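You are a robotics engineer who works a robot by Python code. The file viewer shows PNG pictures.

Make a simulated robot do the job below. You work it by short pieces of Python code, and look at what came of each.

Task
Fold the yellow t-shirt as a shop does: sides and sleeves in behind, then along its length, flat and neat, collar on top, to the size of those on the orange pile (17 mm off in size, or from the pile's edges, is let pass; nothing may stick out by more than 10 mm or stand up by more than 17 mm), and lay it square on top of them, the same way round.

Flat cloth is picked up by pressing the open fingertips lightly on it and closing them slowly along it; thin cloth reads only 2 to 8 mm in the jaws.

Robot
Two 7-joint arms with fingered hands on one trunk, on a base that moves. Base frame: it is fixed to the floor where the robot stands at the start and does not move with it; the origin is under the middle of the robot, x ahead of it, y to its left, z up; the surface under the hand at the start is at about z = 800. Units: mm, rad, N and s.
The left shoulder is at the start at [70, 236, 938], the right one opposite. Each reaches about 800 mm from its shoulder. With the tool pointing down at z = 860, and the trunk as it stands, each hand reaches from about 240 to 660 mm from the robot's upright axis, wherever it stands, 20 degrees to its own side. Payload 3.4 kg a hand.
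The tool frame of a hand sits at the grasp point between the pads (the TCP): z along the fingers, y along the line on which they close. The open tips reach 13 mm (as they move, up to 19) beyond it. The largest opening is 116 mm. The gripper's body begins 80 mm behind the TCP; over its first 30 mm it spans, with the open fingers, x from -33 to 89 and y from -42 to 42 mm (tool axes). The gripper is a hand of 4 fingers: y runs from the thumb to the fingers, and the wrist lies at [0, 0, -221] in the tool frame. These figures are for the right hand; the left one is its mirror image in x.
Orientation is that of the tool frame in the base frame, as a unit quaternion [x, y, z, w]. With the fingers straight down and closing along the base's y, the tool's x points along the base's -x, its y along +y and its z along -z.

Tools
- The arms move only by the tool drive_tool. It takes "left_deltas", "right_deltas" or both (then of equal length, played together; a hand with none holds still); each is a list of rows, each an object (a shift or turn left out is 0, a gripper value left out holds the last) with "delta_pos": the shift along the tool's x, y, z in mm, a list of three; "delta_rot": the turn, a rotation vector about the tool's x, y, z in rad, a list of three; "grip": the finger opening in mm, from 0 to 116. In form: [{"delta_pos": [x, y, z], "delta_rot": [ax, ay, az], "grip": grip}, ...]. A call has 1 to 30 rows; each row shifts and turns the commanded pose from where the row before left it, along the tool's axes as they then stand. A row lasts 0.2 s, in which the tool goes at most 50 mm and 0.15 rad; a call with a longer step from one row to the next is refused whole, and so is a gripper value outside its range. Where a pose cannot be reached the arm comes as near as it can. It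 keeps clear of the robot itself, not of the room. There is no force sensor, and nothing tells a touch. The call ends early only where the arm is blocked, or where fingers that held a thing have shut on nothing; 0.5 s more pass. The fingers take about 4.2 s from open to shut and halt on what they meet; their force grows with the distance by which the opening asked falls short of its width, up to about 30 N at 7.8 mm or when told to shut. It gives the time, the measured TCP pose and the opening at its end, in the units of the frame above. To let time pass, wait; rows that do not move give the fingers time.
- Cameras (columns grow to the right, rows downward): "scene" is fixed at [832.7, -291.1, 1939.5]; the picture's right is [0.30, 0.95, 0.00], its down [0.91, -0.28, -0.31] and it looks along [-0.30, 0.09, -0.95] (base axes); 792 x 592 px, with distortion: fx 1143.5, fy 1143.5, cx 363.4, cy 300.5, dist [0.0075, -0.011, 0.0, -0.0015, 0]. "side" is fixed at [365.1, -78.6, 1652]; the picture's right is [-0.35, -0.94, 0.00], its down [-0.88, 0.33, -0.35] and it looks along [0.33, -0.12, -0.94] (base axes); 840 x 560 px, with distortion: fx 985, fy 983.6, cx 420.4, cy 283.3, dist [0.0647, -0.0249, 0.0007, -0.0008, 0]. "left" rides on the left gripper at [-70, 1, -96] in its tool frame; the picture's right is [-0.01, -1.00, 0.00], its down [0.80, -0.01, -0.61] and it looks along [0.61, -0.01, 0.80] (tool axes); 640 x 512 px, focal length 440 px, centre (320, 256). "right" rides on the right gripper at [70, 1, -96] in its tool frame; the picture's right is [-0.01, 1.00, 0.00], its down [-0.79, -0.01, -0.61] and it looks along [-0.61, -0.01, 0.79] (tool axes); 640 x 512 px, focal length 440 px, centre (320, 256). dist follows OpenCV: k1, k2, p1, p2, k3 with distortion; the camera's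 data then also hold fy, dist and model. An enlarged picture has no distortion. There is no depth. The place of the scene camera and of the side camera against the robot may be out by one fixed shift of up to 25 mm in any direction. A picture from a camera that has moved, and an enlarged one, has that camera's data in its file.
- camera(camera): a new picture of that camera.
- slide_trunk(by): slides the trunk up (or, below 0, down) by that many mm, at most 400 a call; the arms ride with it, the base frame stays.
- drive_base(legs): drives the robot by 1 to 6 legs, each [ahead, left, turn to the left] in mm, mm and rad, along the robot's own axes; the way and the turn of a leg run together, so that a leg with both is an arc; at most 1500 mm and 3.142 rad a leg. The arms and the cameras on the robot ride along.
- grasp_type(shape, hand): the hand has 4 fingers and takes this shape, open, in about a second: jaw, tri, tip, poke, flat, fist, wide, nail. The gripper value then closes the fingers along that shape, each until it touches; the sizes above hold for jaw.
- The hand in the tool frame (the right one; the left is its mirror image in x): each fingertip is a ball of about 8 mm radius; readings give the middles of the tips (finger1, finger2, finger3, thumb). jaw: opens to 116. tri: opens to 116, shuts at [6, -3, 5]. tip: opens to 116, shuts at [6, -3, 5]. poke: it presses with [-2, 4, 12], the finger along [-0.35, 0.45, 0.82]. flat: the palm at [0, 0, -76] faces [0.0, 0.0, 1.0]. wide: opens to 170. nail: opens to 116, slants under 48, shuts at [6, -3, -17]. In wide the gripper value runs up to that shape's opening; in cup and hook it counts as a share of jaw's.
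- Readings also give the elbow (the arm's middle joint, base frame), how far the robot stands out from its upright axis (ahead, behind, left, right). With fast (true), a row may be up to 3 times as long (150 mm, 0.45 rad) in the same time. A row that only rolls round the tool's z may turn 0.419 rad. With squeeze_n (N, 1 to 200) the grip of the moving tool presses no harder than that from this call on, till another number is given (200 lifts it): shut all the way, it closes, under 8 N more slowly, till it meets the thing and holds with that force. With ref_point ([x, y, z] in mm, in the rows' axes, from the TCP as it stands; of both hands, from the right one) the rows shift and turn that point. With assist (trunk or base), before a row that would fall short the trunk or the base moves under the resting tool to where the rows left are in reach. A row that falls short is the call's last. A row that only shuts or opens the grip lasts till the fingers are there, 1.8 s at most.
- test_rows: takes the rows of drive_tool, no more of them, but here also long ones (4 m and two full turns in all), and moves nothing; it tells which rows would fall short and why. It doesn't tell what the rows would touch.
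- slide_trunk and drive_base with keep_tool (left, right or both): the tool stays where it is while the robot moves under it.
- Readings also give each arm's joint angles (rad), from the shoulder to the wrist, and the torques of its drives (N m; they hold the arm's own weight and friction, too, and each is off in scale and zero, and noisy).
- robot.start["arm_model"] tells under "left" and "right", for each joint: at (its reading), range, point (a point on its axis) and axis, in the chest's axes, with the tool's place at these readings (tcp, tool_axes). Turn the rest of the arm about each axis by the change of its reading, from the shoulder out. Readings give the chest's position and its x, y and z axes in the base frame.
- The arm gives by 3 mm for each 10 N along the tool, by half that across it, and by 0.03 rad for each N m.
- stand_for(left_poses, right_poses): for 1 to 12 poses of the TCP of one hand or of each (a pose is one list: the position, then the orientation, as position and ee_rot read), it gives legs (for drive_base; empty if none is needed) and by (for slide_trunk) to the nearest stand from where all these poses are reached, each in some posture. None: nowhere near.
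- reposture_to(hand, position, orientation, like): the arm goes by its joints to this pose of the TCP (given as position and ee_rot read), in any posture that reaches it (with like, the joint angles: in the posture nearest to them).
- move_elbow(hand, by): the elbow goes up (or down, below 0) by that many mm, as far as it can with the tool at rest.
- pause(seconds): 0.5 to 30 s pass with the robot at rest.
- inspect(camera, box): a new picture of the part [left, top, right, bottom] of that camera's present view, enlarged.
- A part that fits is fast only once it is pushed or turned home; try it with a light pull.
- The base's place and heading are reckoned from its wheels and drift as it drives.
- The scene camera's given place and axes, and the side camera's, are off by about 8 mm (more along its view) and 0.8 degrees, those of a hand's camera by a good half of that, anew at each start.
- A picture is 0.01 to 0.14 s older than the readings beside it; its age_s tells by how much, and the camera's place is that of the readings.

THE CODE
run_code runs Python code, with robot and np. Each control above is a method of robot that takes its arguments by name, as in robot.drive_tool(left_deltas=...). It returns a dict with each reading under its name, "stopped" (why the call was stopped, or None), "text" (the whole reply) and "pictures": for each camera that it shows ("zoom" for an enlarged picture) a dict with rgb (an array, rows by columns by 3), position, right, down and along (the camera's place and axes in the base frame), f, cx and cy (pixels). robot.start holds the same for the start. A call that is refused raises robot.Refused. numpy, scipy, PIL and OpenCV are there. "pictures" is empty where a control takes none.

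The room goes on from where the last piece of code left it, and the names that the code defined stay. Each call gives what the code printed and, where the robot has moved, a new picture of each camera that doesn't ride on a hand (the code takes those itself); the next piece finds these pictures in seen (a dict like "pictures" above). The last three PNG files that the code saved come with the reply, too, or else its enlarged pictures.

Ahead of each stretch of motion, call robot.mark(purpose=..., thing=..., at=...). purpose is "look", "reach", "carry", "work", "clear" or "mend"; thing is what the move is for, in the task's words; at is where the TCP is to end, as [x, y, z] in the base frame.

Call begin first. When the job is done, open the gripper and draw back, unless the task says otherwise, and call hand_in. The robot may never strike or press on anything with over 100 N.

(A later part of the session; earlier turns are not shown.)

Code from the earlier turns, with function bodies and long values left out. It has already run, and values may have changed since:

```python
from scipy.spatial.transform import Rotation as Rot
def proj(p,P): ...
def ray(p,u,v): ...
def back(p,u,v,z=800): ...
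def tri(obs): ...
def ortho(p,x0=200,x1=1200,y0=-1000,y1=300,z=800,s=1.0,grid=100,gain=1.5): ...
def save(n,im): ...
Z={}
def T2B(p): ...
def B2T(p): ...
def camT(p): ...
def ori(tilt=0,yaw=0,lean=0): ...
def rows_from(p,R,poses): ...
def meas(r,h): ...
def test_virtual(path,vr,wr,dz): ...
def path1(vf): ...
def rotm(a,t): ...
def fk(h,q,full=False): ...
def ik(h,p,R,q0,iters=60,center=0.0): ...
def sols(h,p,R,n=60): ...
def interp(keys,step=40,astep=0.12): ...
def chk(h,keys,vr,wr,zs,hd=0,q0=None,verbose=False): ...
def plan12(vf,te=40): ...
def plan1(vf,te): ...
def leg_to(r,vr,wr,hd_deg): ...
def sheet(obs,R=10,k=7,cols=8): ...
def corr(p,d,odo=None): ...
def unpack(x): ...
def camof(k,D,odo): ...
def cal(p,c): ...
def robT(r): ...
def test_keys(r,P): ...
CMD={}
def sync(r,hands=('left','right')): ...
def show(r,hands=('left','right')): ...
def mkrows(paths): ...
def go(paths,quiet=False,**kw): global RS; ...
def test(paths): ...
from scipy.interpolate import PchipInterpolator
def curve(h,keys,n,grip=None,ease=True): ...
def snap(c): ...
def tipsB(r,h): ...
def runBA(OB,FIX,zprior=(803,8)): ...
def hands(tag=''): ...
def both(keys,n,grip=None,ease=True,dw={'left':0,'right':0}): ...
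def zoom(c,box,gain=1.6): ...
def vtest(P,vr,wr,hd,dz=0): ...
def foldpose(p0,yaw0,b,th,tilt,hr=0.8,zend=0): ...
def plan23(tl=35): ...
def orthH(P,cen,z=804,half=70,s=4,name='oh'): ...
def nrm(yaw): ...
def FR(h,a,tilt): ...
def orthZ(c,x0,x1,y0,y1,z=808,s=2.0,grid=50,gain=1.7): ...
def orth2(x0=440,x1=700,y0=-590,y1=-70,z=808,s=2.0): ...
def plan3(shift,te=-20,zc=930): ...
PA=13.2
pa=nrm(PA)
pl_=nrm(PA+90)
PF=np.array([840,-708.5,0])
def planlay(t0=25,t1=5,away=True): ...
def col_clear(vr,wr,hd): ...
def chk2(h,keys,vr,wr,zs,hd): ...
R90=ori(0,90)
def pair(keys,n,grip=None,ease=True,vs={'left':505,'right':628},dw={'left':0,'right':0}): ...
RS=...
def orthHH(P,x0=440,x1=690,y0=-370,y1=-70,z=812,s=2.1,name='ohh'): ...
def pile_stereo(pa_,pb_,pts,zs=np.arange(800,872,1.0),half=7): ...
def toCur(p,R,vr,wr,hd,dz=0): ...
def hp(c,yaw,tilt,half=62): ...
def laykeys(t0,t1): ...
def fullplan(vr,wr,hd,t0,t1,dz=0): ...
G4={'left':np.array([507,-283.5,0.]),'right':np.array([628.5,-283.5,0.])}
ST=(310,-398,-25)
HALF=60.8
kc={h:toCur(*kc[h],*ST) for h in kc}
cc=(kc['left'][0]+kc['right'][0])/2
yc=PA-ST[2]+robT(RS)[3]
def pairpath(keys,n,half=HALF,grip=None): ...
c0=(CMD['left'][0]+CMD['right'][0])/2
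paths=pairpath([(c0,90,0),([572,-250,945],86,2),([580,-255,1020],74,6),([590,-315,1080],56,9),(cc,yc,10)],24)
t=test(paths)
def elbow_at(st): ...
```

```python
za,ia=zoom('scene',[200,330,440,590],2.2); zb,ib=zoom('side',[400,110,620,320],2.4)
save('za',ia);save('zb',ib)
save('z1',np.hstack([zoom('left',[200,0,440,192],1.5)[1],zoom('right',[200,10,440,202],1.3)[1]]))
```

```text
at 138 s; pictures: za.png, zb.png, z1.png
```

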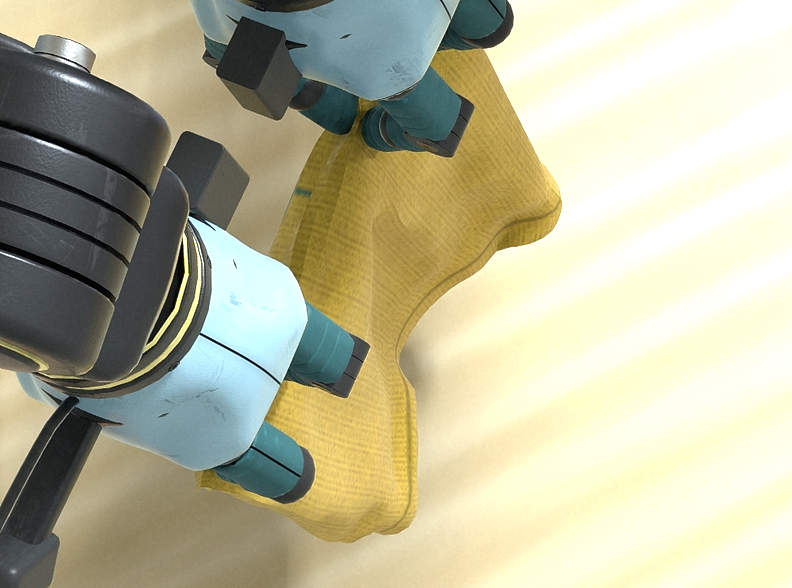

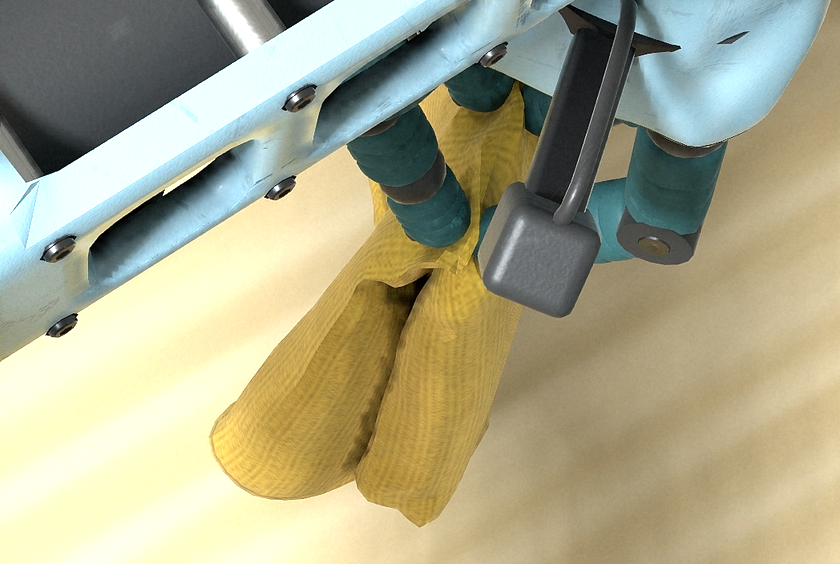

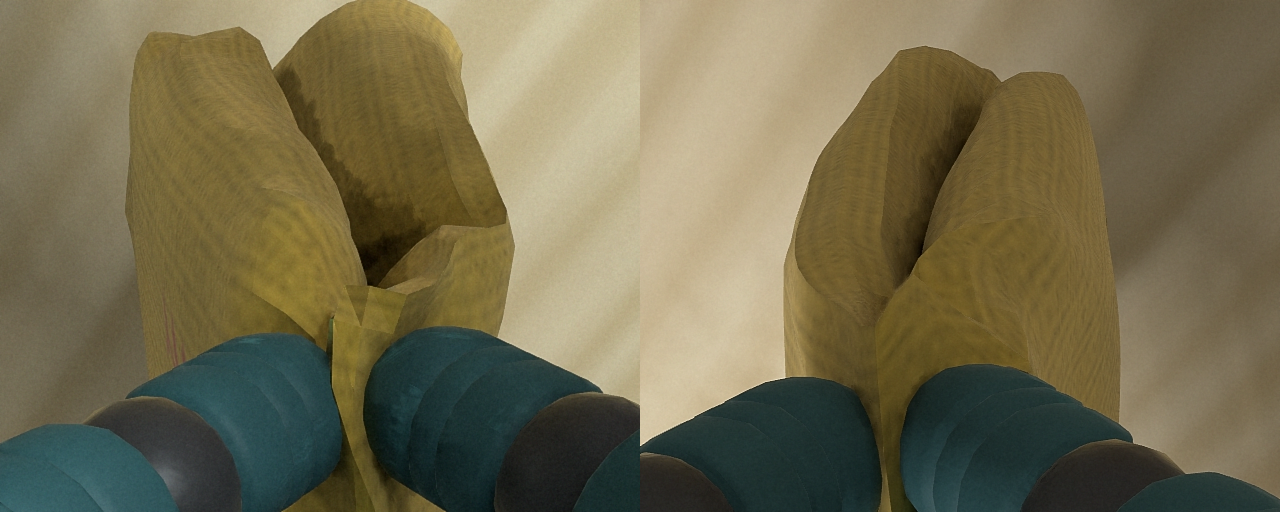

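```python
RS=robot.move_elbow(hand='right',by=170); print(RS['text']); show(RS)
print('right elbow at the pile stand',elbow_at(ST).round(0))
def layplan(st,t0=10,t1=10):
    P={'left':[],'right':[]}
    for c,y,t in laykeys(t0,t1):
        k=hp(c,y,t,HALF)
        for h in P: P[h].append(toCur(*k[h],*st))
    return P
for st in [ST,(312,-390,-26),(315,-385,-27)]: print(st,col_clear(*st),elbow_at(st).round(0),test(layplan(st))[:300])
```

```text
time: 139.8
left_position: [628.5, -243.8, 1096.4]
left_ee_rot: [0.938, -0.334, 0.028, -0.083]
left_finger_gap: 0.0
left_shape: jaw
left_fingertips: [[-19.7, 11.2, 6.1], [19.4, 10.2, 5.2], [19.4, -4.7, 5.1], [-20.3, -5.9, 5.0]]
left_joint angles: [1.754, -0.351, -1.517, 1.189, -1.55, 1.731, 2.206]
left_joint torques: [10.98, 0.41, 5.71, -0.48, -0.19, 0.19, -0.03]
left_elbow: [503.0, 16.0, 1294.0]
right_position: [721.9, -320.6, 1095.8]
right_ee_rot: [0.937, -0.337, 0.029, -0.083]
right_finger_gap: 0.0
right_shape: jaw
right_fingertips: [[18.9, 8.5, 6.0], [-19.0, 7.7, 5.2], [-17.7, -8.9, 4.5], [17.8, -7.9, 5.2]]
right_joint angles: [2.594, 0.974, -2.56, 2.002, -1.138, 1.147, 0.038]
right_joint torques: [8.41, -5.43, 5.52, -2.3, -0.09, -0.34, 0.09]
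right_elbow: [492.0, -569.0, 1378.0]
right hand out of reach, approached as far as the arm can: row 1
trunk travel left (down, up): [-754.0, 186.0]
robot x, y, heading: [224.0, -161.6, 0.216]
stands out: [510.0, 260.0, 300.0, 530.0]
chest position: [225.5, -165.3, 1248.0]
chest axes: [[0.977, 0.2132, -0.0026], [-0.2132, 0.977, 0.002], [0.003, -0.0014, 1.0]]
left t 139.8 pos [ 562.1 -372.1 1096.4] err [-0.  -2.7 -0.6] rot [0.003 0.001 0.004] gap 0.0
    tips [[-19.7, 11.2, 6.1], [19.4, 10.2, 5.2], [19.4, -4.7, 5.1], [-20.3, -5.9, 5.0]] q [1.75, -0.35, -1.52, 1.19, -1.55, 1.73, 2.21] tq [10.98, 0.41, 5.71, -0.48, -0.19, 0.19, -0.03]
right t 139.8 pos [ 637.  -467.  1095.8] err [-0.4 -2.2 -1.2] rot [ 0.002 -0.    -0.002] gap 0.0
    tips [[18.9, 8.5, 6.0], [-19.0, 7.7, 5.2], [-17.7, -8.9, 4.5], [17.8, -7.9, 5.2]] q [2.59, 0.97, -2.56, 2.0, -1.14, 1.15, 0.04] tq [8.41, -5.43, 5.52, -2.3, -0.09, -0.34, 0.09]
right elbow at the pile stand [ 276. -884. 1378.]
(310, -398, -25) (44, 84) [ 276. -884. 1378.] every row is in reach
(312, -390, -26) (40, 95) [ 269. -876. 1378.] every row is in reach
(315, -385, -27) (34, 102) [ 264. -870. 1378.] every row is in reach
at 140 s; pictures: scene, side
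```

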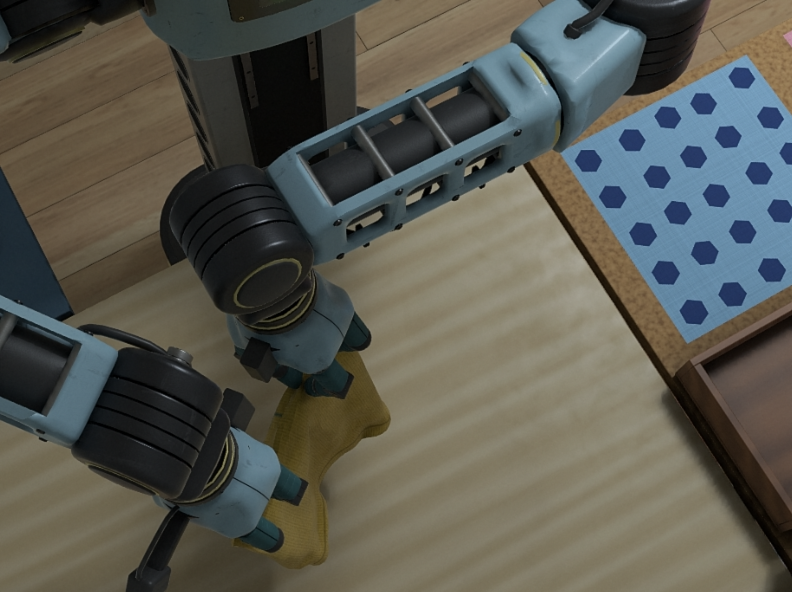

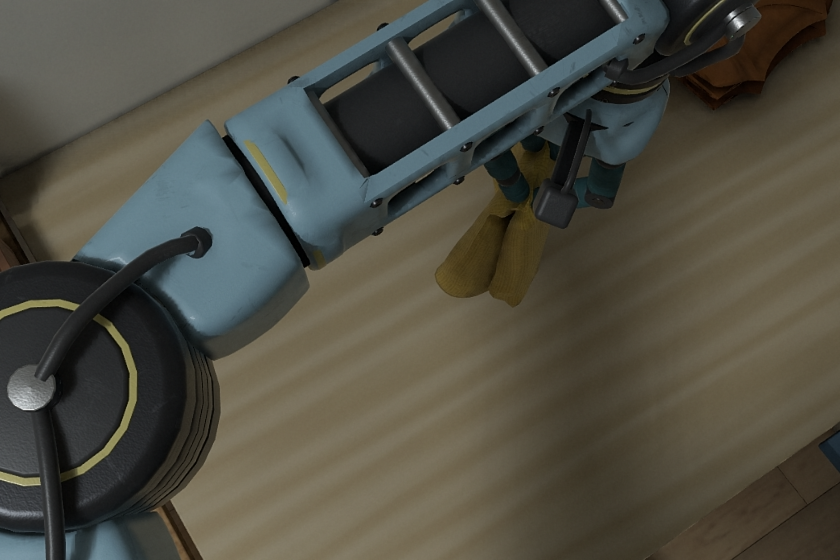

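```python
def elbow_bound(p,R,vr,wr,zs,hd):
    Rb=Rot.from_euler('z',hd,degrees=True).as_matrix(); Sh=Rb@[68,-235,0]+[vr,wr,zs]; W=np.array(p)-221*R[:,2]; d=np.linalg.norm(W-Sh); u=(W-Sh)/d
    a=(275**2-304**2+d*d)/(2*d); r=np.sqrt(max(0,275**2-a*a)); return Sh[1]+a*u[1]-r*np.sqrt(1-u[1]**2),d
def ldist(p,R,vr,wr,zs,hd):
    Rb=Rot.from_euler('z',hd,degrees=True).as_matrix(); W=Rb.T@(np.array(p)-221*R[:,2]-[vr,wr,zs]); return np.linalg.norm(W-[68,237,0]),W
best=[]
for t1 in (10,15,20):
 for t0 in (0,10):
  for zs2 in (1247,1180):
    K=[hp(*k,HALF) for k in laykeys(t0,t1)]; rec=[]
    for hd in range(-50,-14,3):
        for vr in range(230,380,10):
            for wr in range(-440,-280,10):
                cl=col_clear(vr,wr,hd)
                if min(cl)<28: continue
                eb=[elbow_bound(*k['right'],vr,wr,zs2,hd) for k in K]
                if max(e[1] for e in eb)>566: continue
                ld=[ldist(*k['left'],vr,wr,zs2,hd) for k in K]
                if max(l[0] for l in ld)>560: continue
                rec.append((round(min(e[0] for e in eb)),vr,wr,hd,round(max(e[1] for e in eb)),round(max(l[0] for l in ld)),ld[0][1].round(0).tolist()))
    rec.sort(reverse=True); print(t0,t1,zs2,rec[:2])
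```

```text
0 10 1247 [(-924, 320, -410, -23, 554, 560, [366.0, -164.0, 59.0]), (-925, 330, -410, -23, 545, 555, [357.0, -168.0, 59.0])]
0 10 1180 [(-888, 320, -380, -26, 558, 557, [387.0, -172.0, 126.0]), (-895, 310, -390, -26, 565, 554, [392.0, -158.0, 126.0])]
10 10 1247 [(-928, 330, -410, -23, 545, 555, [326.0, -191.0, 56.0]), (-928, 320, -410, -23, 554, 560, [335.0, -187.0, 56.0])]
10 10 1180 [(-894, 320, -380, -26, 558, 557, [357.0, -196.0, 123.0]), (-903, 310, -390, -26, 565, 554, [362.0, -183.0, 123.0])]
0 15 1247 [(-901, 320, -390, -26, 557, 560, [383.0, -163.0, 59.0]), (-908, 310, -400, -26, 563, 556, [387.0, -150.0, 59.0])]
0 15 1180 [(-879, 310, -380, -29, 565, 544, [404.0, -147.0, 126.0]), (-885, 310, -380, -26, 552, 557, [396.0, -167.0, 126.0])]
10 15 1247 [(-906, 320, -390, -26, 557, 560, [353.0, -187.0, 56.0]), (-915, 320, -400, -26, 554, 551, [348.0, -178.0, 56.0])]
10 15 1180 [(-889, 310, -380, -29, 565, 544, [376.0, -172.0, 123.0]), (-893, 310, -380, -26, 552, 557, [366.0, -192.0, 123.0])]
0 20 1247 [(-893, 310, -390, -29, 564, 549, [399.0, -138.0, 59.0]), (-901, 320, -390, -26, 543, 556, [383.0, -163.0, 59.0])]
0 20 1180 [(-860, 310, -360, -29, 557, 558, [414.0, -164.0, 126.0]), (-867, 300, -370, -29, 563, 554, [418.0, -150.0, 126.0])]
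10 20 1247 [(-901, 310, -390, -29, 564, 549, [371.0, -164.0, 56.0]), (-906, 320, -390, -26, 543, 556, [353.0, -187.0, 56.0])]
10 20 1180 [(-869, 310, -360, -29, 557, 558, [385.0, -190.0, 123.0]), (-877, 300, -370, -29, 563, 554, [389.0, -176.0, 123.0])]
at 140 s; pictures: none, as the robot has not moved
```

```python
def layplan2(st,keys,dz=0):
    P={'left':[],'right':[]}
    for d,z,t in keys:
        k=hp(PF+pa*d+[0,0,z],PA,t,HALF)
        for h in P: P[h].append(toCur(*k[h],*st,dz))
    return P
K1=[(-250,1090,6),(-225,1072,6),(-190,1055,7),(-110,978,13)]; K2=[(-110,978,13),(-60,920,17),(-12,868,20),(-12,930,22)]
for st in [(305,-362,-29),(310,-362,-29),(308,-368,-29),(312,-355,-30)]:
    print(st,col_clear(*st),elbow_at(st).round(0),[round(elbow_bound(*hp(PF+pa*d+[0,0,z],PA,t,HALF)['right'],st[0],st[1],1247,st[2])[0]) for d,z,t in K1+K2])
    print('  same trunk:',test(layplan2(st,K1+K2))[:420]); print('  trunk -70:',test(layplan2(st,K2,-70))[:420])
```

```text
(305, -362, -29) (39, 129) [ 237. -845. 1378.] [-872, -868, -860, -832, -832, -798, -713, -765]
  same trunk: every row is in reach
  trunk -70: every row is in reach
(310, -362, -29) (34, 129) [ 242. -845. 1378.] [-873, -869, -861, -835, -835, -802, -730, -772]
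  same trunk: every row is in reach
  trunk -70: every row is in reach
(308, -368, -29) (36, 123) [ 240. -851. 1378.] [-879, -874, -866, -839, -839, -806, -734, -776]
  same trunk: every row is in reach
  trunk -70: every row is in reach
(312, -355, -30) (30, 139) [ 235. -837. 1378.] [-865, -861, -853, -826, -826, -792, -708, -760]
  same trunk: every row is in reach
  trunk -70: every row is in reach
at 140 s; pictures: scene, side
```

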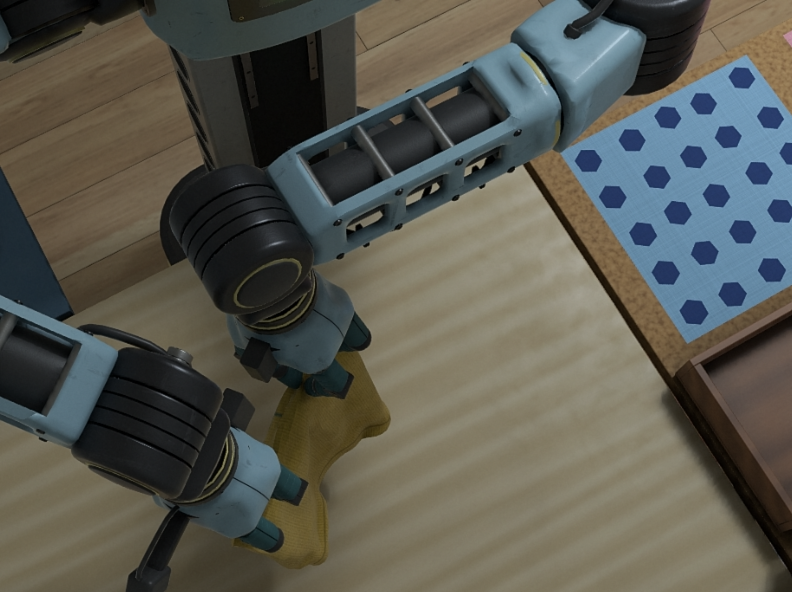

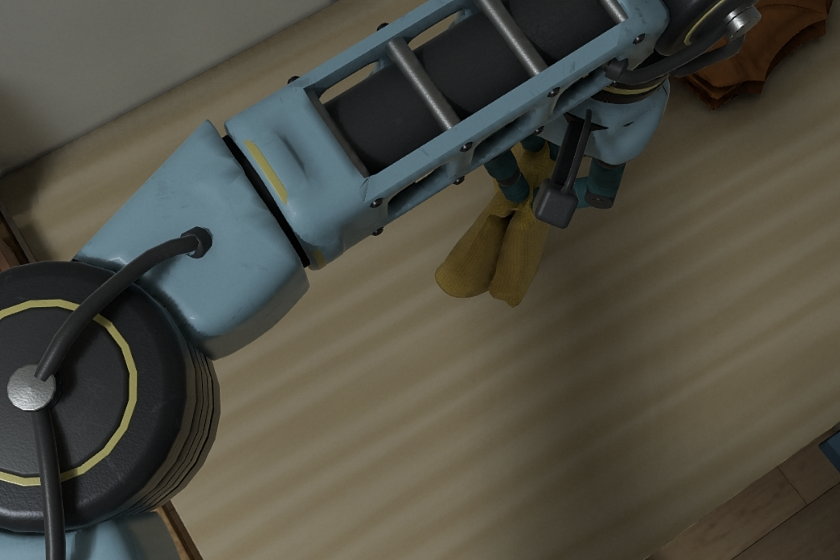

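```python
ST=(307,-360,-29.5)
leg=leg_to(RS,*ST); print(leg)
v0,w0,_,h0=robT(RS)
for f in (.25,.5,.75,1):
    th=leg[2]*f; V=np.array([[np.sin(th),-(1-np.cos(th))],[1-np.cos(th),np.sin(th)]])/leg[2]; d=V@leg[:2]
    print(f,(v0+d[0]).round(),(w0+d[1]).round(),col_clear(v0+d[0],w0+d[1],h0+np.degrees(th)))
robot.mark(purpose='carry',thing='folded yellow t-shirt to the orange pile',at=T2B(PF+pa*(-12)+pl_*61+[0,0,866]).tolist())
RS=robot.drive_base(legs=[leg]); print(RS['stopped'],robT(RS)); sync(RS); show(RS); print(B2T(RS['right_elbow']))
P3=hands()
```

```text
[159.52352859374335, -119.52400439380928, -0.5161966313430247]
0.25 222.0 -238.0 (172, 208)
0.5 256.0 -275.0 (122, 186)
0.75 284.0 -316.0 (77, 160)
1 307.0 -360.0 (36, 132)
None (np.float64(307.70379412408766), np.float64(-360.32122485587917), 1248.0, np.float64(-30.118987428568605))
left t 143.1 pos [ 553.2 -695.2 1096.8] err [0. 0. 0.] rot [0. 0. 0.] gap 0.0
    tips [[-18.6, 10.2, 6.4], [19.4, 10.2, 5.2], [19.4, -4.7, 5.1], [-20.3, -5.9, 5.0]] q [1.75, -0.35, -1.52, 1.19, -1.55, 1.73, 2.21] tq [10.8, 0.39, 5.17, -1.42, -0.2, 0.2, -0.09]
right t 143.1 pos [ 570.6 -814.6 1096.9] err [0. 0. 0.] rot [0. 0. 0.] gap 0.0
    tips [[18.9, 8.5, 6.0], [-18.6, 8.4, 3.2], [-17.7, -8.9, 4.5], [17.8, -6.4, 3.9]] q [2.59, 0.97, -2.56, 2.0, -1.14, 1.15, 0.04] tq [7.59, -5.23, 5.58, -2.92, -0.16, -0.21, 0.04]
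[ 232.772 -842.937 1378.   ]
at 144 s; pictures: scene, side, hands.png
```

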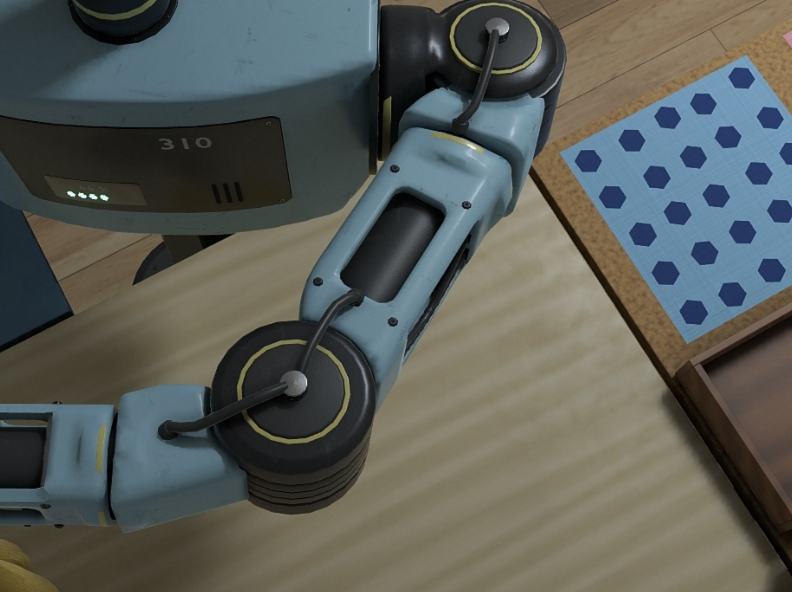

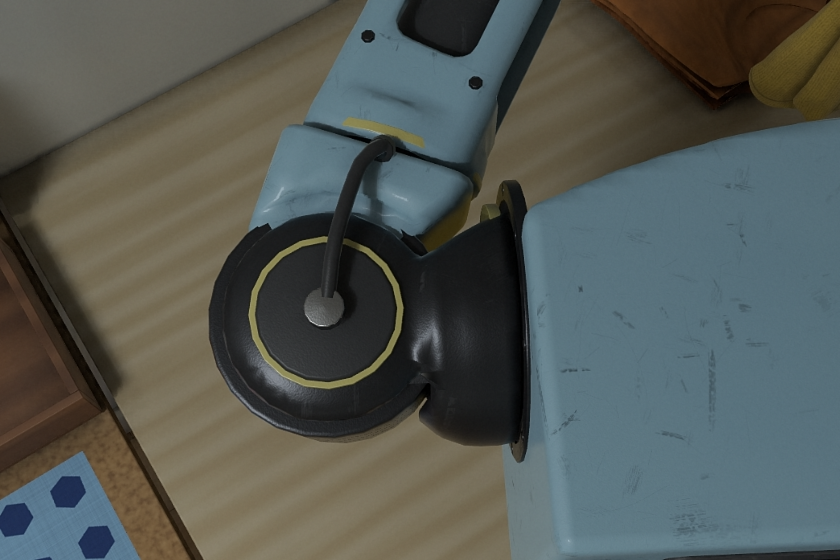

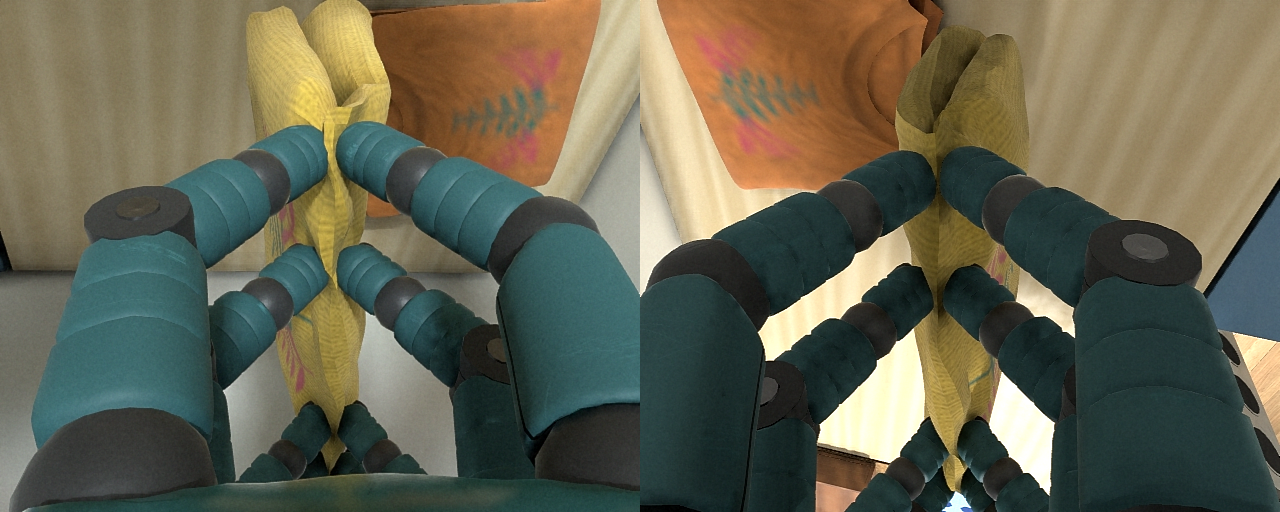

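```python
def toP(p):
    """camera in the pile frame: x along the pile (0 at its far edge), y to its left"""
    q=dict(p); M=np.array([pa,pl_,[0,0,1]])
    q['position']=M@(np.array(p['position'])-PF)
    for k in ('right','down','along'): q[k]=M@np.array(p[k])
    return q
def orthP(P,z=836,x0=-300,x1=60,half=130,s=2.0,name='op'):
    save(name,np.hstack([ortho(toP(p),x0=x0,x1=x1,y0=-half,y1=half,z=z,s=s,grid=20,gain=1.3) for p in P]))
orthP([P3['left'],P3['right']])
print(pile_stereo(toP(P3['left']),toP(P3['right']),[(-50,0),(-70,0),(-90,0),(-45,45),(-45,-45),(-135,0)],zs=np.arange(820,856,0.5),half=14))
print('farR',tri([(toP(P3['left']),549,184),(toP(P3['right']),14,0)]))
q=cal(Z['pile2'],'right'); save('op0',ortho(toP(q),x0=-300,x1=60,y0=-130,y1=130,z=836,s=2,grid=20,gain=1.8))
```

```text
[(-50, 0, 839.0, 0.85), (-70, 0, 839.0, 0.91), (-90, 0, 839.5, 0.84), (-45, 45, 842.5, 0.54), (-45, -45, 842.5, 0.72), (-135, 0, 841.5, 0.65)]
farR (array([-16.497, -86.537, 847.205]), [0.1342629012933736, 0.13426290129337168])
at 144 s; pictures: op.png, op0.png
```

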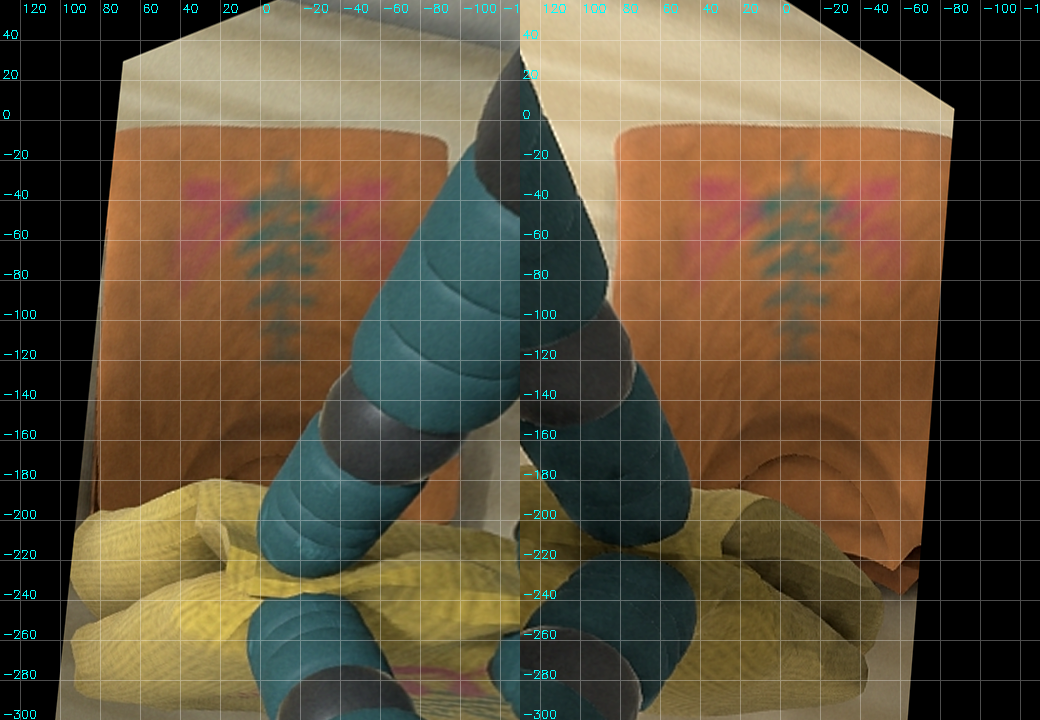

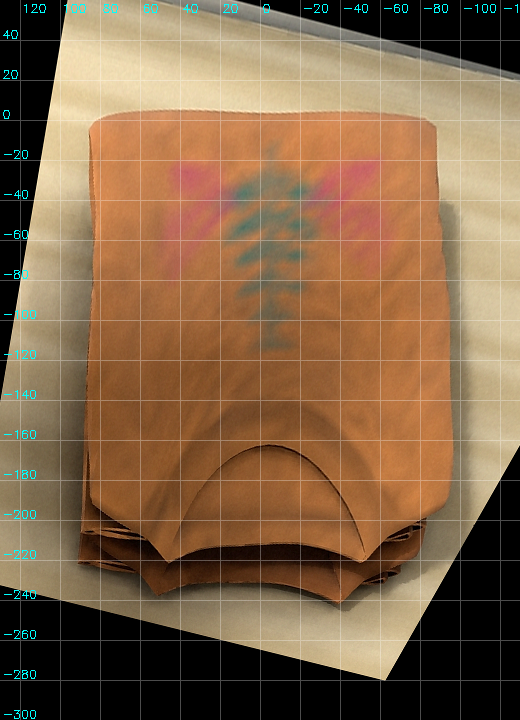

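```python
YO=-11.5; PA2=13.4
def pk(d,z,t,yo=None): return (PF+pa*d+pl_*(YO if yo is None else yo)+[0,0,z],PA2,t)
def curkey():
    c=(CMD['left'][0]+CMD['right'][0])/2; d=CMD['left'][0]-CMD['right'][0]; z=CMD['left'][1][:,2]
    return (c,np.degrees(np.arctan2(d[1],d[0]))-90,np.degrees(np.arccos(-z[2])))
print(curkey())
paths=pairpath([curkey(),pk(-262,1072,7),pk(-244,1044,7),pk(-205,1030,8)],12)
t=test(paths); print(t)
if 'every row' in t: go(paths)
print(B2T(RS['right_elbow']))
P3=hands(); save('zb',zoom('side',[600,0,840,160],2.2)[1])
```

```text
(array([ 561.875, -754.925, 1096.85 ]), np.float64(8.267157666983465), np.float64(9.993483458296595))
every row is in reach
left t 151.8 pos [ 628.3 -707.4 1029.5] err [-0.6 -0.  -0.5] rot [-0.001  0.002  0.   ] gap 0.0
    tips [[-18.6, 10.2, 6.4], [19.4, 10.2, 5.2], [19.4, -4.7, 5.1], [-20.3, -5.9, 5.0]] q [1.62, -0.28, -1.63, 1.05, -1.61, 1.6, 2.09] tq [13.24, -0.1, 4.91, 0.1, -0.11, 0.34, -0.04]
right t 151.8 pos [ 657.3 -826.3 1029.6] err [ 0.1 -0.6 -0.4] rot [ 0.003 -0.005  0.002] gap 0.0
    tips [[18.9, 8.5, 6.0], [-18.6, 8.4, 3.2], [-17.7, -8.9, 4.5], [18.5, -5.8, 3.9]] q [2.02, 0.79, -2.17, 1.62, -1.25, 1.15, -0.07] tq [11.55, -1.41, 6.07, -1.88, -0.26, -0.24, 0.05]
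[ 328.699 -853.617 1324.   ]
at 152 s; pictures: scene, side, hands.png, zb.png
```

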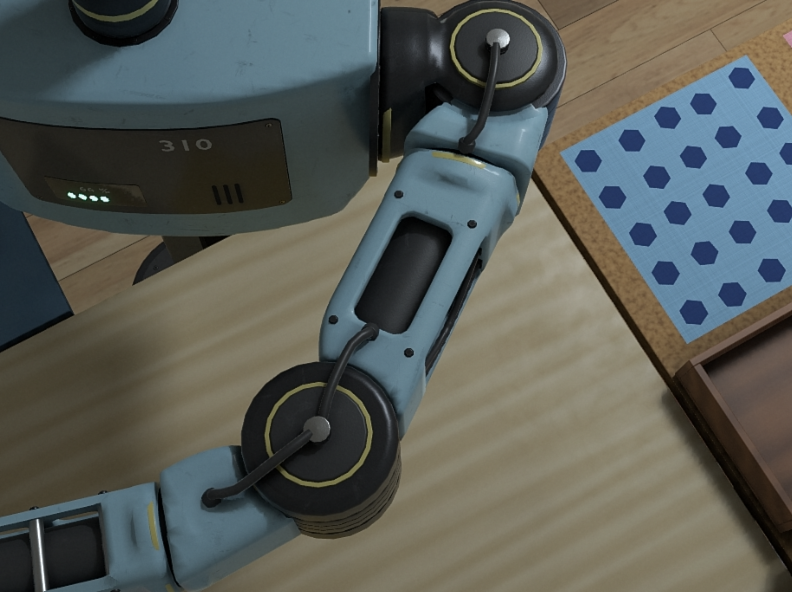

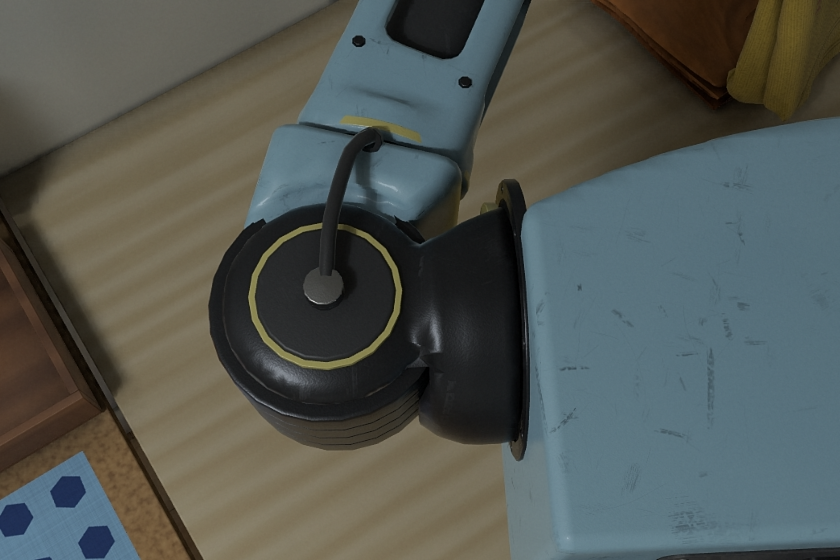

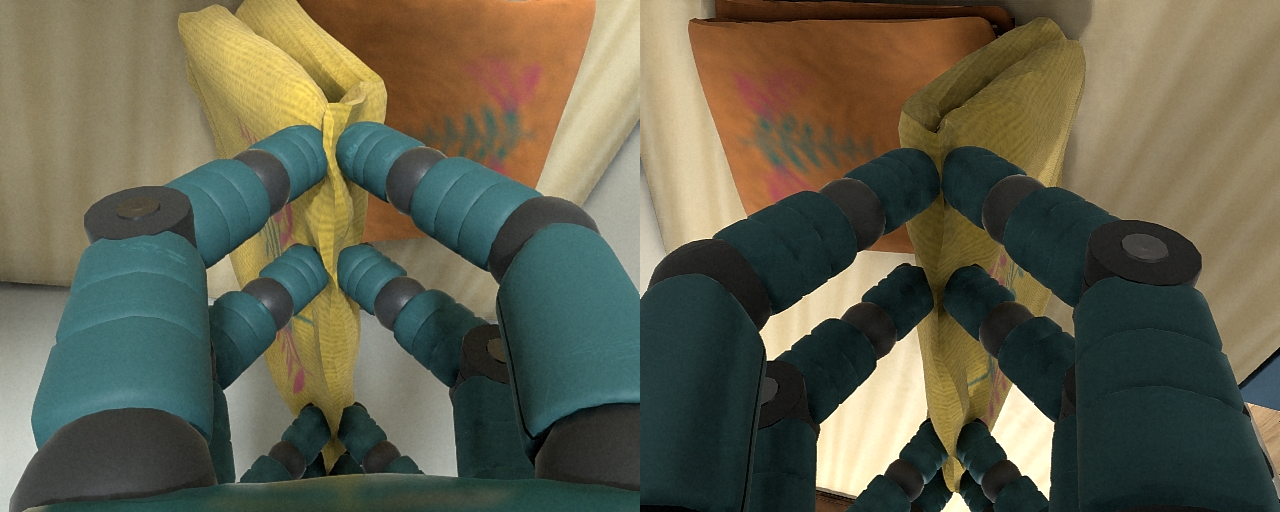

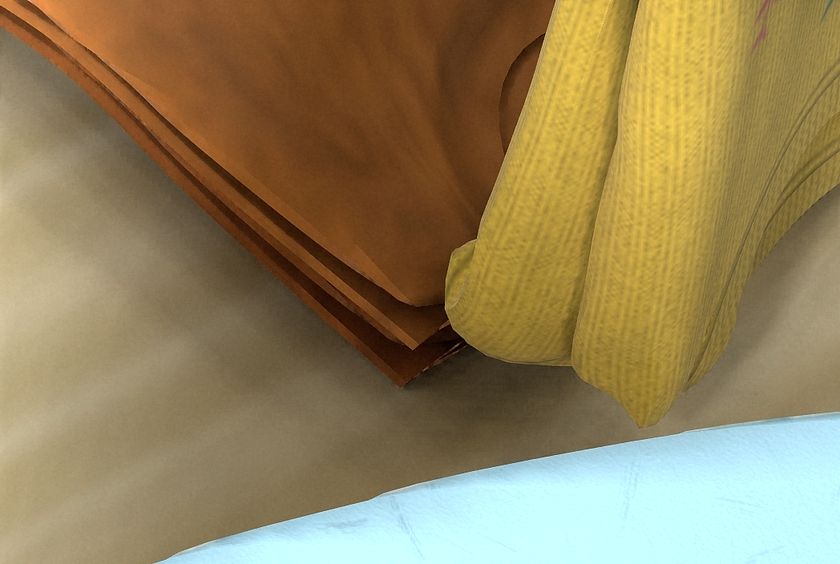

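```python
paths=pairpath([curkey(),pk(-150,992,11),pk(-95,945,14)],10)
t=test(paths); print(t)
if 'every row' in t: go(paths)
print(B2T(RS['right_elbow']))
P3=hands(); save('zb',zoom('side',[600,0,840,160],2.2)[1])
```

```text
every row is in reach
left t 154.4 pos [ 735.5 -681.7  944.9] err [-0.6  0.5 -0.1] rot [0.002 0.006 0.001] gap 0.0
    tips [[-18.6, 10.2, 6.4], [19.4, 10.2, 5.2], [19.4, -4.7, 5.1], [-20.3, -5.9, 5.0]] q [1.5, -0.18, -1.79, 0.93, -1.74, 1.44, 1.92] tq [13.42, -0.48, 4.12, -0.96, -0.39, 0.33, -0.13]
right t 154.4 pos [ 764.7 -800.7  945.2] err [ 0.5 -0.1  0.2] rot [-0.001 -0.003  0.003] gap 0.0
    tips [[18.9, 8.5, 6.0], [-18.7, 7.0, 4.2], [-18.7, -8.9, 5.4], [18.5, -5.8, 3.9]] q [1.7, 0.45, -2.09, 1.18, -1.24, 0.95, -0.14] tq [14.34, 0.37, 5.12, -2.01, -0.33, -0.51, 0.08]
[ 422.149 -814.63  1266.   ]
at 155 s; pictures: scene, side, hands.png, zb.png
```

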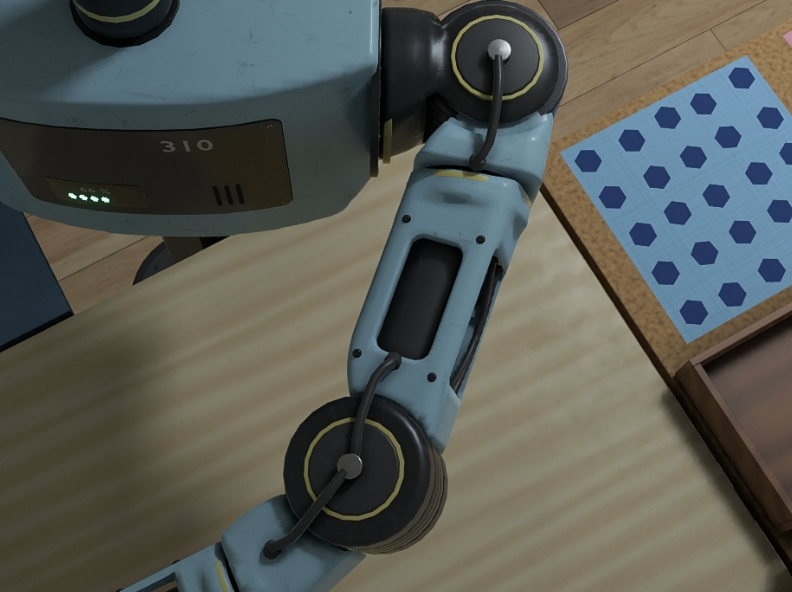

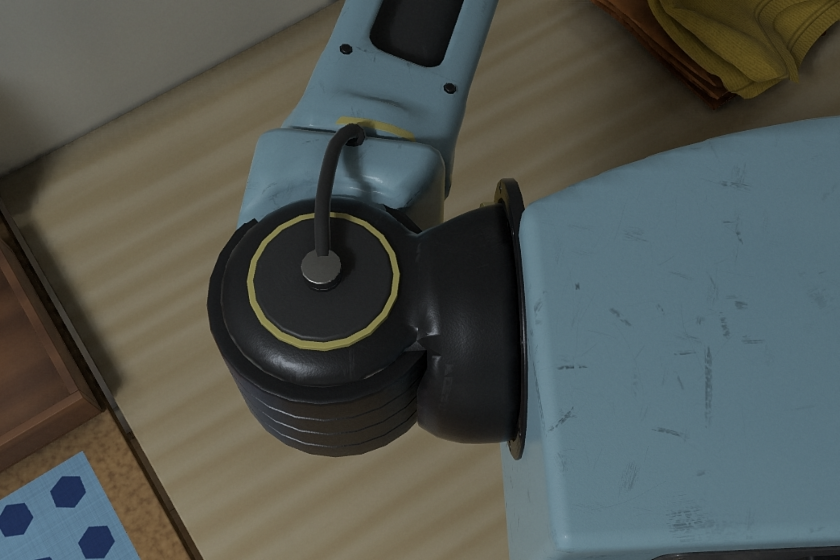

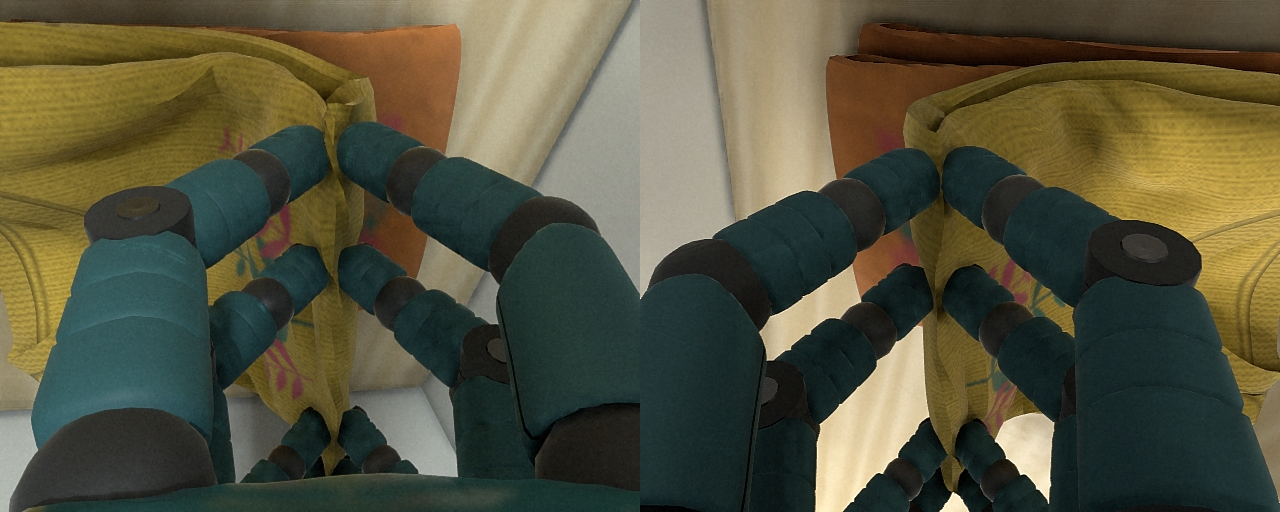

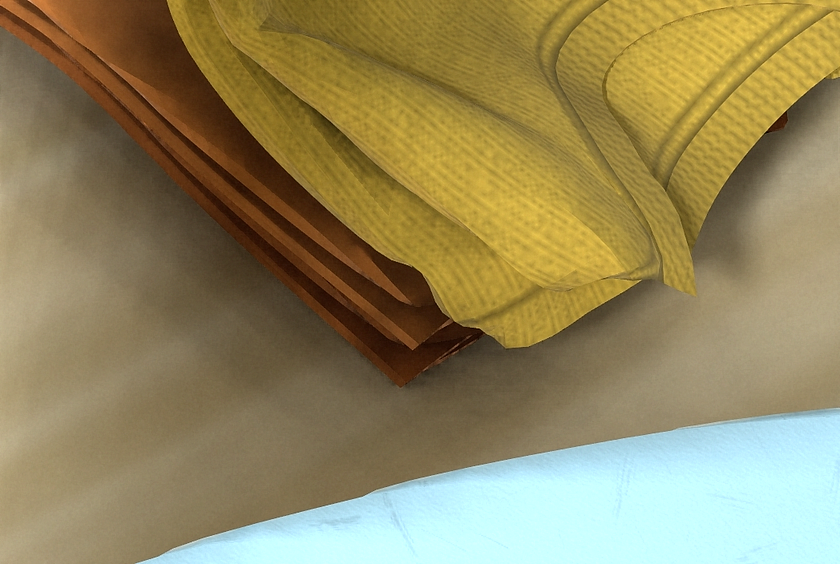

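```python
paths=pairpath([curkey(),pk(-50,903,17),pk(-20,880,19)],8)
t=test(paths); print(t)
if 'every row' in t: go(paths)
P3=hands(); zs_,im=zoom('side',[600,0,840,160],2.2); save('zb',im)
orthP([P3['left'],P3['right']],z=850,x0=-200,x1=50,half=130,s=2.3)
```

```text
every row is in reach
left t 156.9 pos [ 809.1 -665.2  880.2] err [-0.  -0.1  0.2] rot [0.002 0.005 0.003] gap 0.0
    tips [[-18.6, 10.2, 6.4], [19.1, 9.3, 3.7], [19.4, -4.7, 5.1], [-20.3, -5.9, 5.0]] q [1.36, -0.25, -1.88, 0.59, -1.82, 1.29, 1.73] tq [14.66, -1.13, 2.59, -1.3, -0.68, 0.46, -0.04]
right t 156.9 pos [ 838.9 -783.9  879.9] err [ 1.6 -0.5 -0.1] rot [ 0.    -0.001 -0.   ] gap 0.0
    tips [[18.9, 8.5, 6.0], [-18.7, 7.0, 4.2], [-18.7, -8.9, 5.4], [18.5, -5.8, 3.9]] q [1.39, 0.08, -1.96, 0.48, -1.14, 0.92, -0.44] tq [15.04, 0.11, 2.91, -2.1, -0.22, -0.7, 0.09]
at 158 s; pictures: scene, side, hands.png, zb.png, op.png
```

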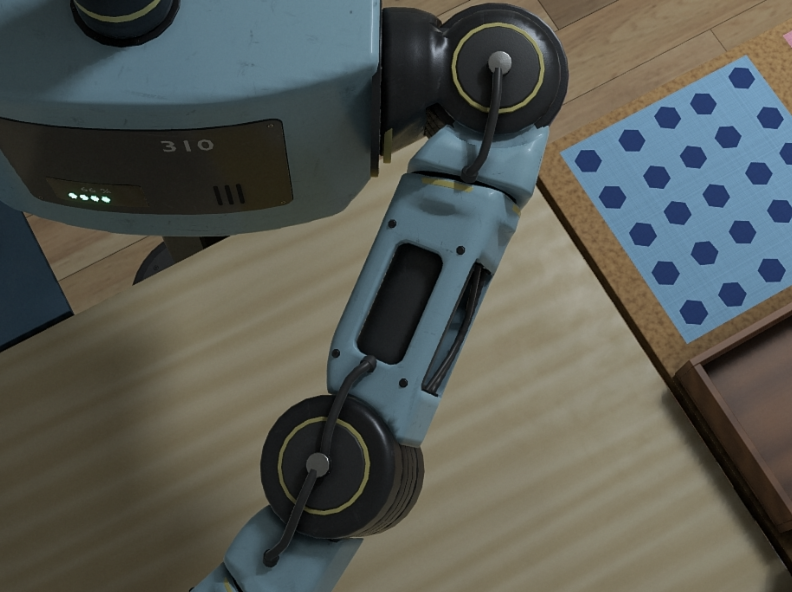

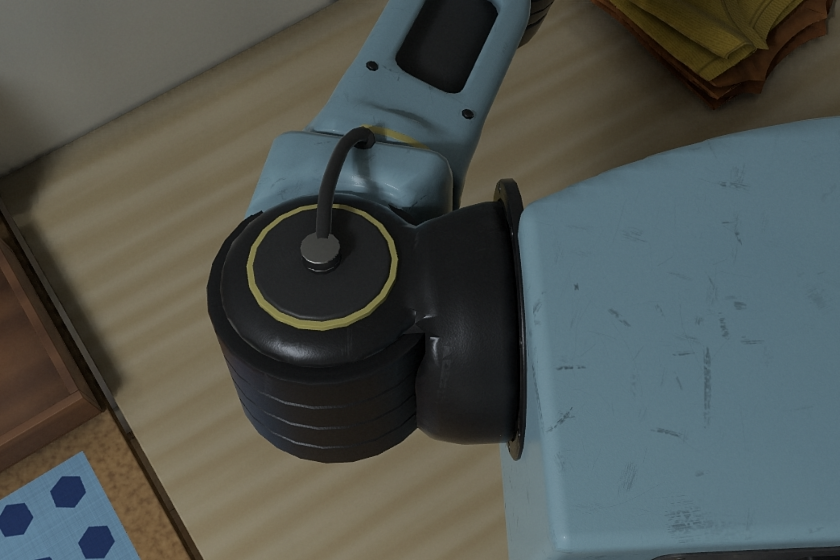

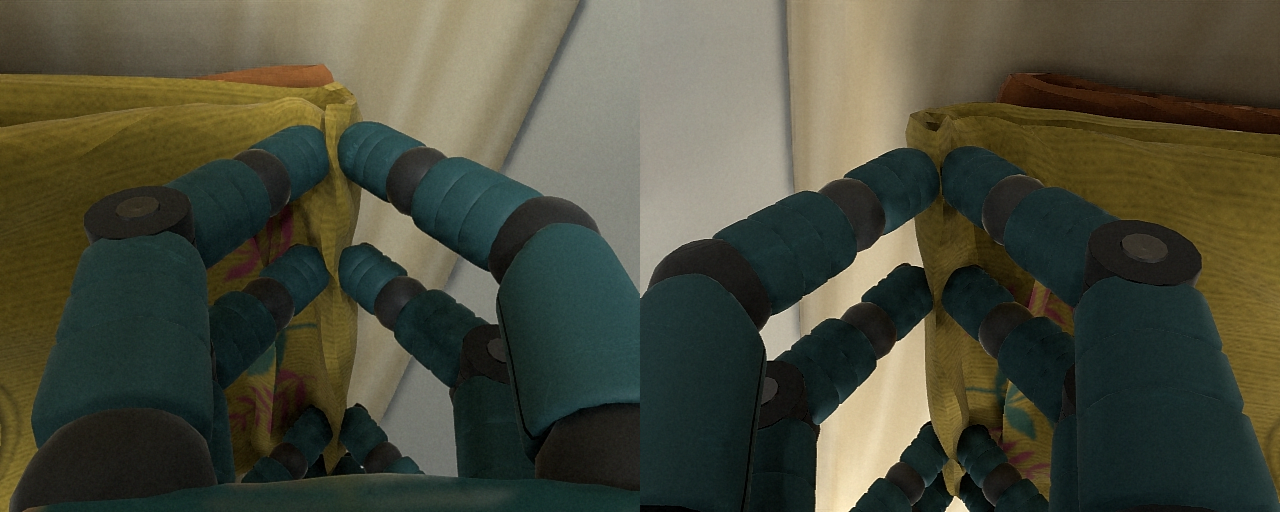

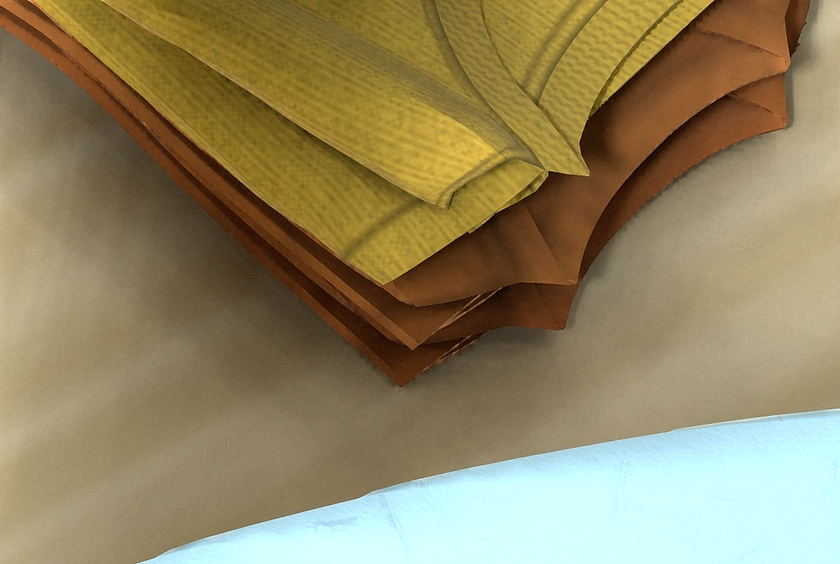

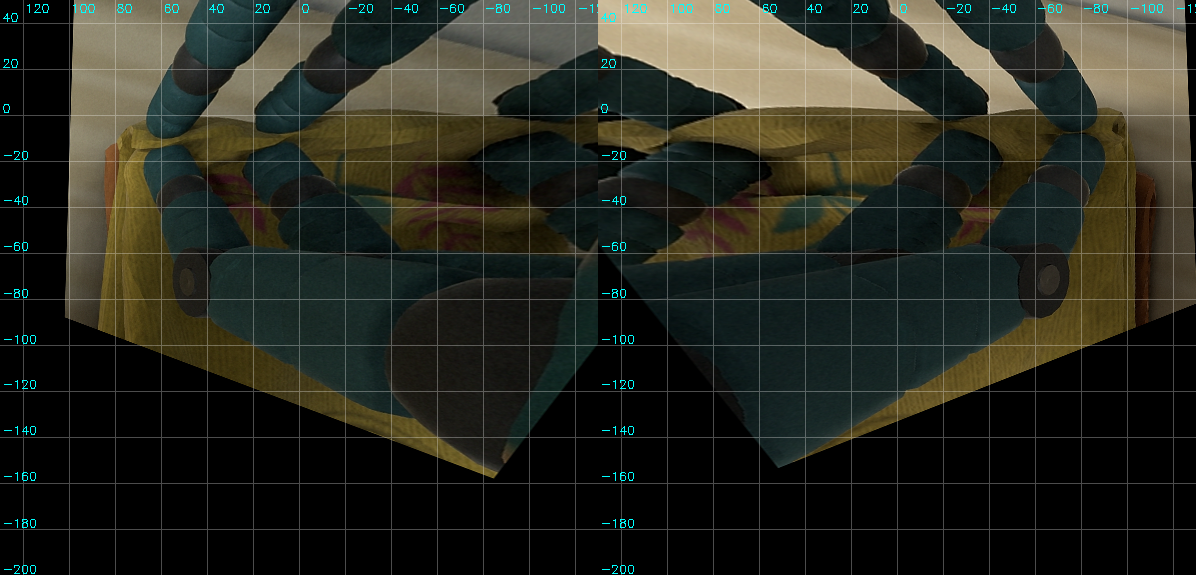

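```python
import inspect as _insp
print(CMD)
print({k:RS[k] for k in RS if k not in ('pictures','text')})
L,R_=hands()
zc,zi=zoom('side',[600,0,840,160],1.0)
save('z_side.png',zi)
```

```text
{'left': (array([ 809.064, -665.118,  880.   ]), array([[ 0.232, -0.92 ,  0.317],
       [-0.973, -0.219,  0.075],
       [ 0.   , -0.326, -0.946]])), 'right': (array([ 837.245, -783.408,  880.   ]), array([[ 0.232, -0.92 ,  0.317],
       [-0.973, -0.219,  0.075],
       [ 0.   , -0.326, -0.946]]))}
{'stopped': None, 'time': 156.9, 'left_position': [932.2, -477.6, 880.2], 'left_ee_rot': [0.836, -0.524, 0.085, -0.139], 'left_finger_gap': 0.0, 'left_shape': 'jaw', 'left_fingertips': [[-18.6, 10.2, 6.4], [19.1, 9.3, 3.7], [19.4, -4.7, 5.1], [-20.3, -5.9, 5.0]], 'left_joint angles': [1.356, -0.25, -1.883, 0.593, -1.817, 1.288, 1.726], 'left_joint torques': [14.66, -1.13, 2.59, -1.3, -0.68, 0.46, -0.04], 'left_elbow': [726.0, -252.0, 1184.0], 'right_position': [986.6, -587.2, 879.9], 'right_ee_rot': [0.835, -0.525, 0.088, -0.14], 'right_finger_gap': 0.0, 'right_shape': 'jaw', 'right_fingertips': [[18.9, 8.5, 6.0], [-18.7, 7.0, 4.2], [-18.7, -8.9, 5.4], [18.5, -5.8, 3.9]], 'right_joint angles': [1.389, 0.077, -1.96, 0.482, -1.145, 0.915, -0.442], 'right_joint torques': [15.04, 0.11, 2.91, -2.1, -0.22, -0.7, 0.09], 'right_elbow': [629.0, -612.0, 1187.0], "left joints allow a turn about the tool's z of": [4.712, -1.222], "right joints allow a turn about the tool's z of": [3.491, -2.443], 'trunk travel left (down, up)': [-755.0, 185.0], 'robot x, y, heading': [377.4, -286.5, -0.311], 'stands out': [720.0, 260.0, 300.0, 300.0], 'chest position': [381.5, -290.8, 1247.3], 'chest axes': [[0.9515, -0.3075, -0.0034], [0.3075, 0.9515, 0.0007], [0.003, -0.0018, 1.0]]}
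at 158 s; pictures: hands.png, z_side.png.png
```

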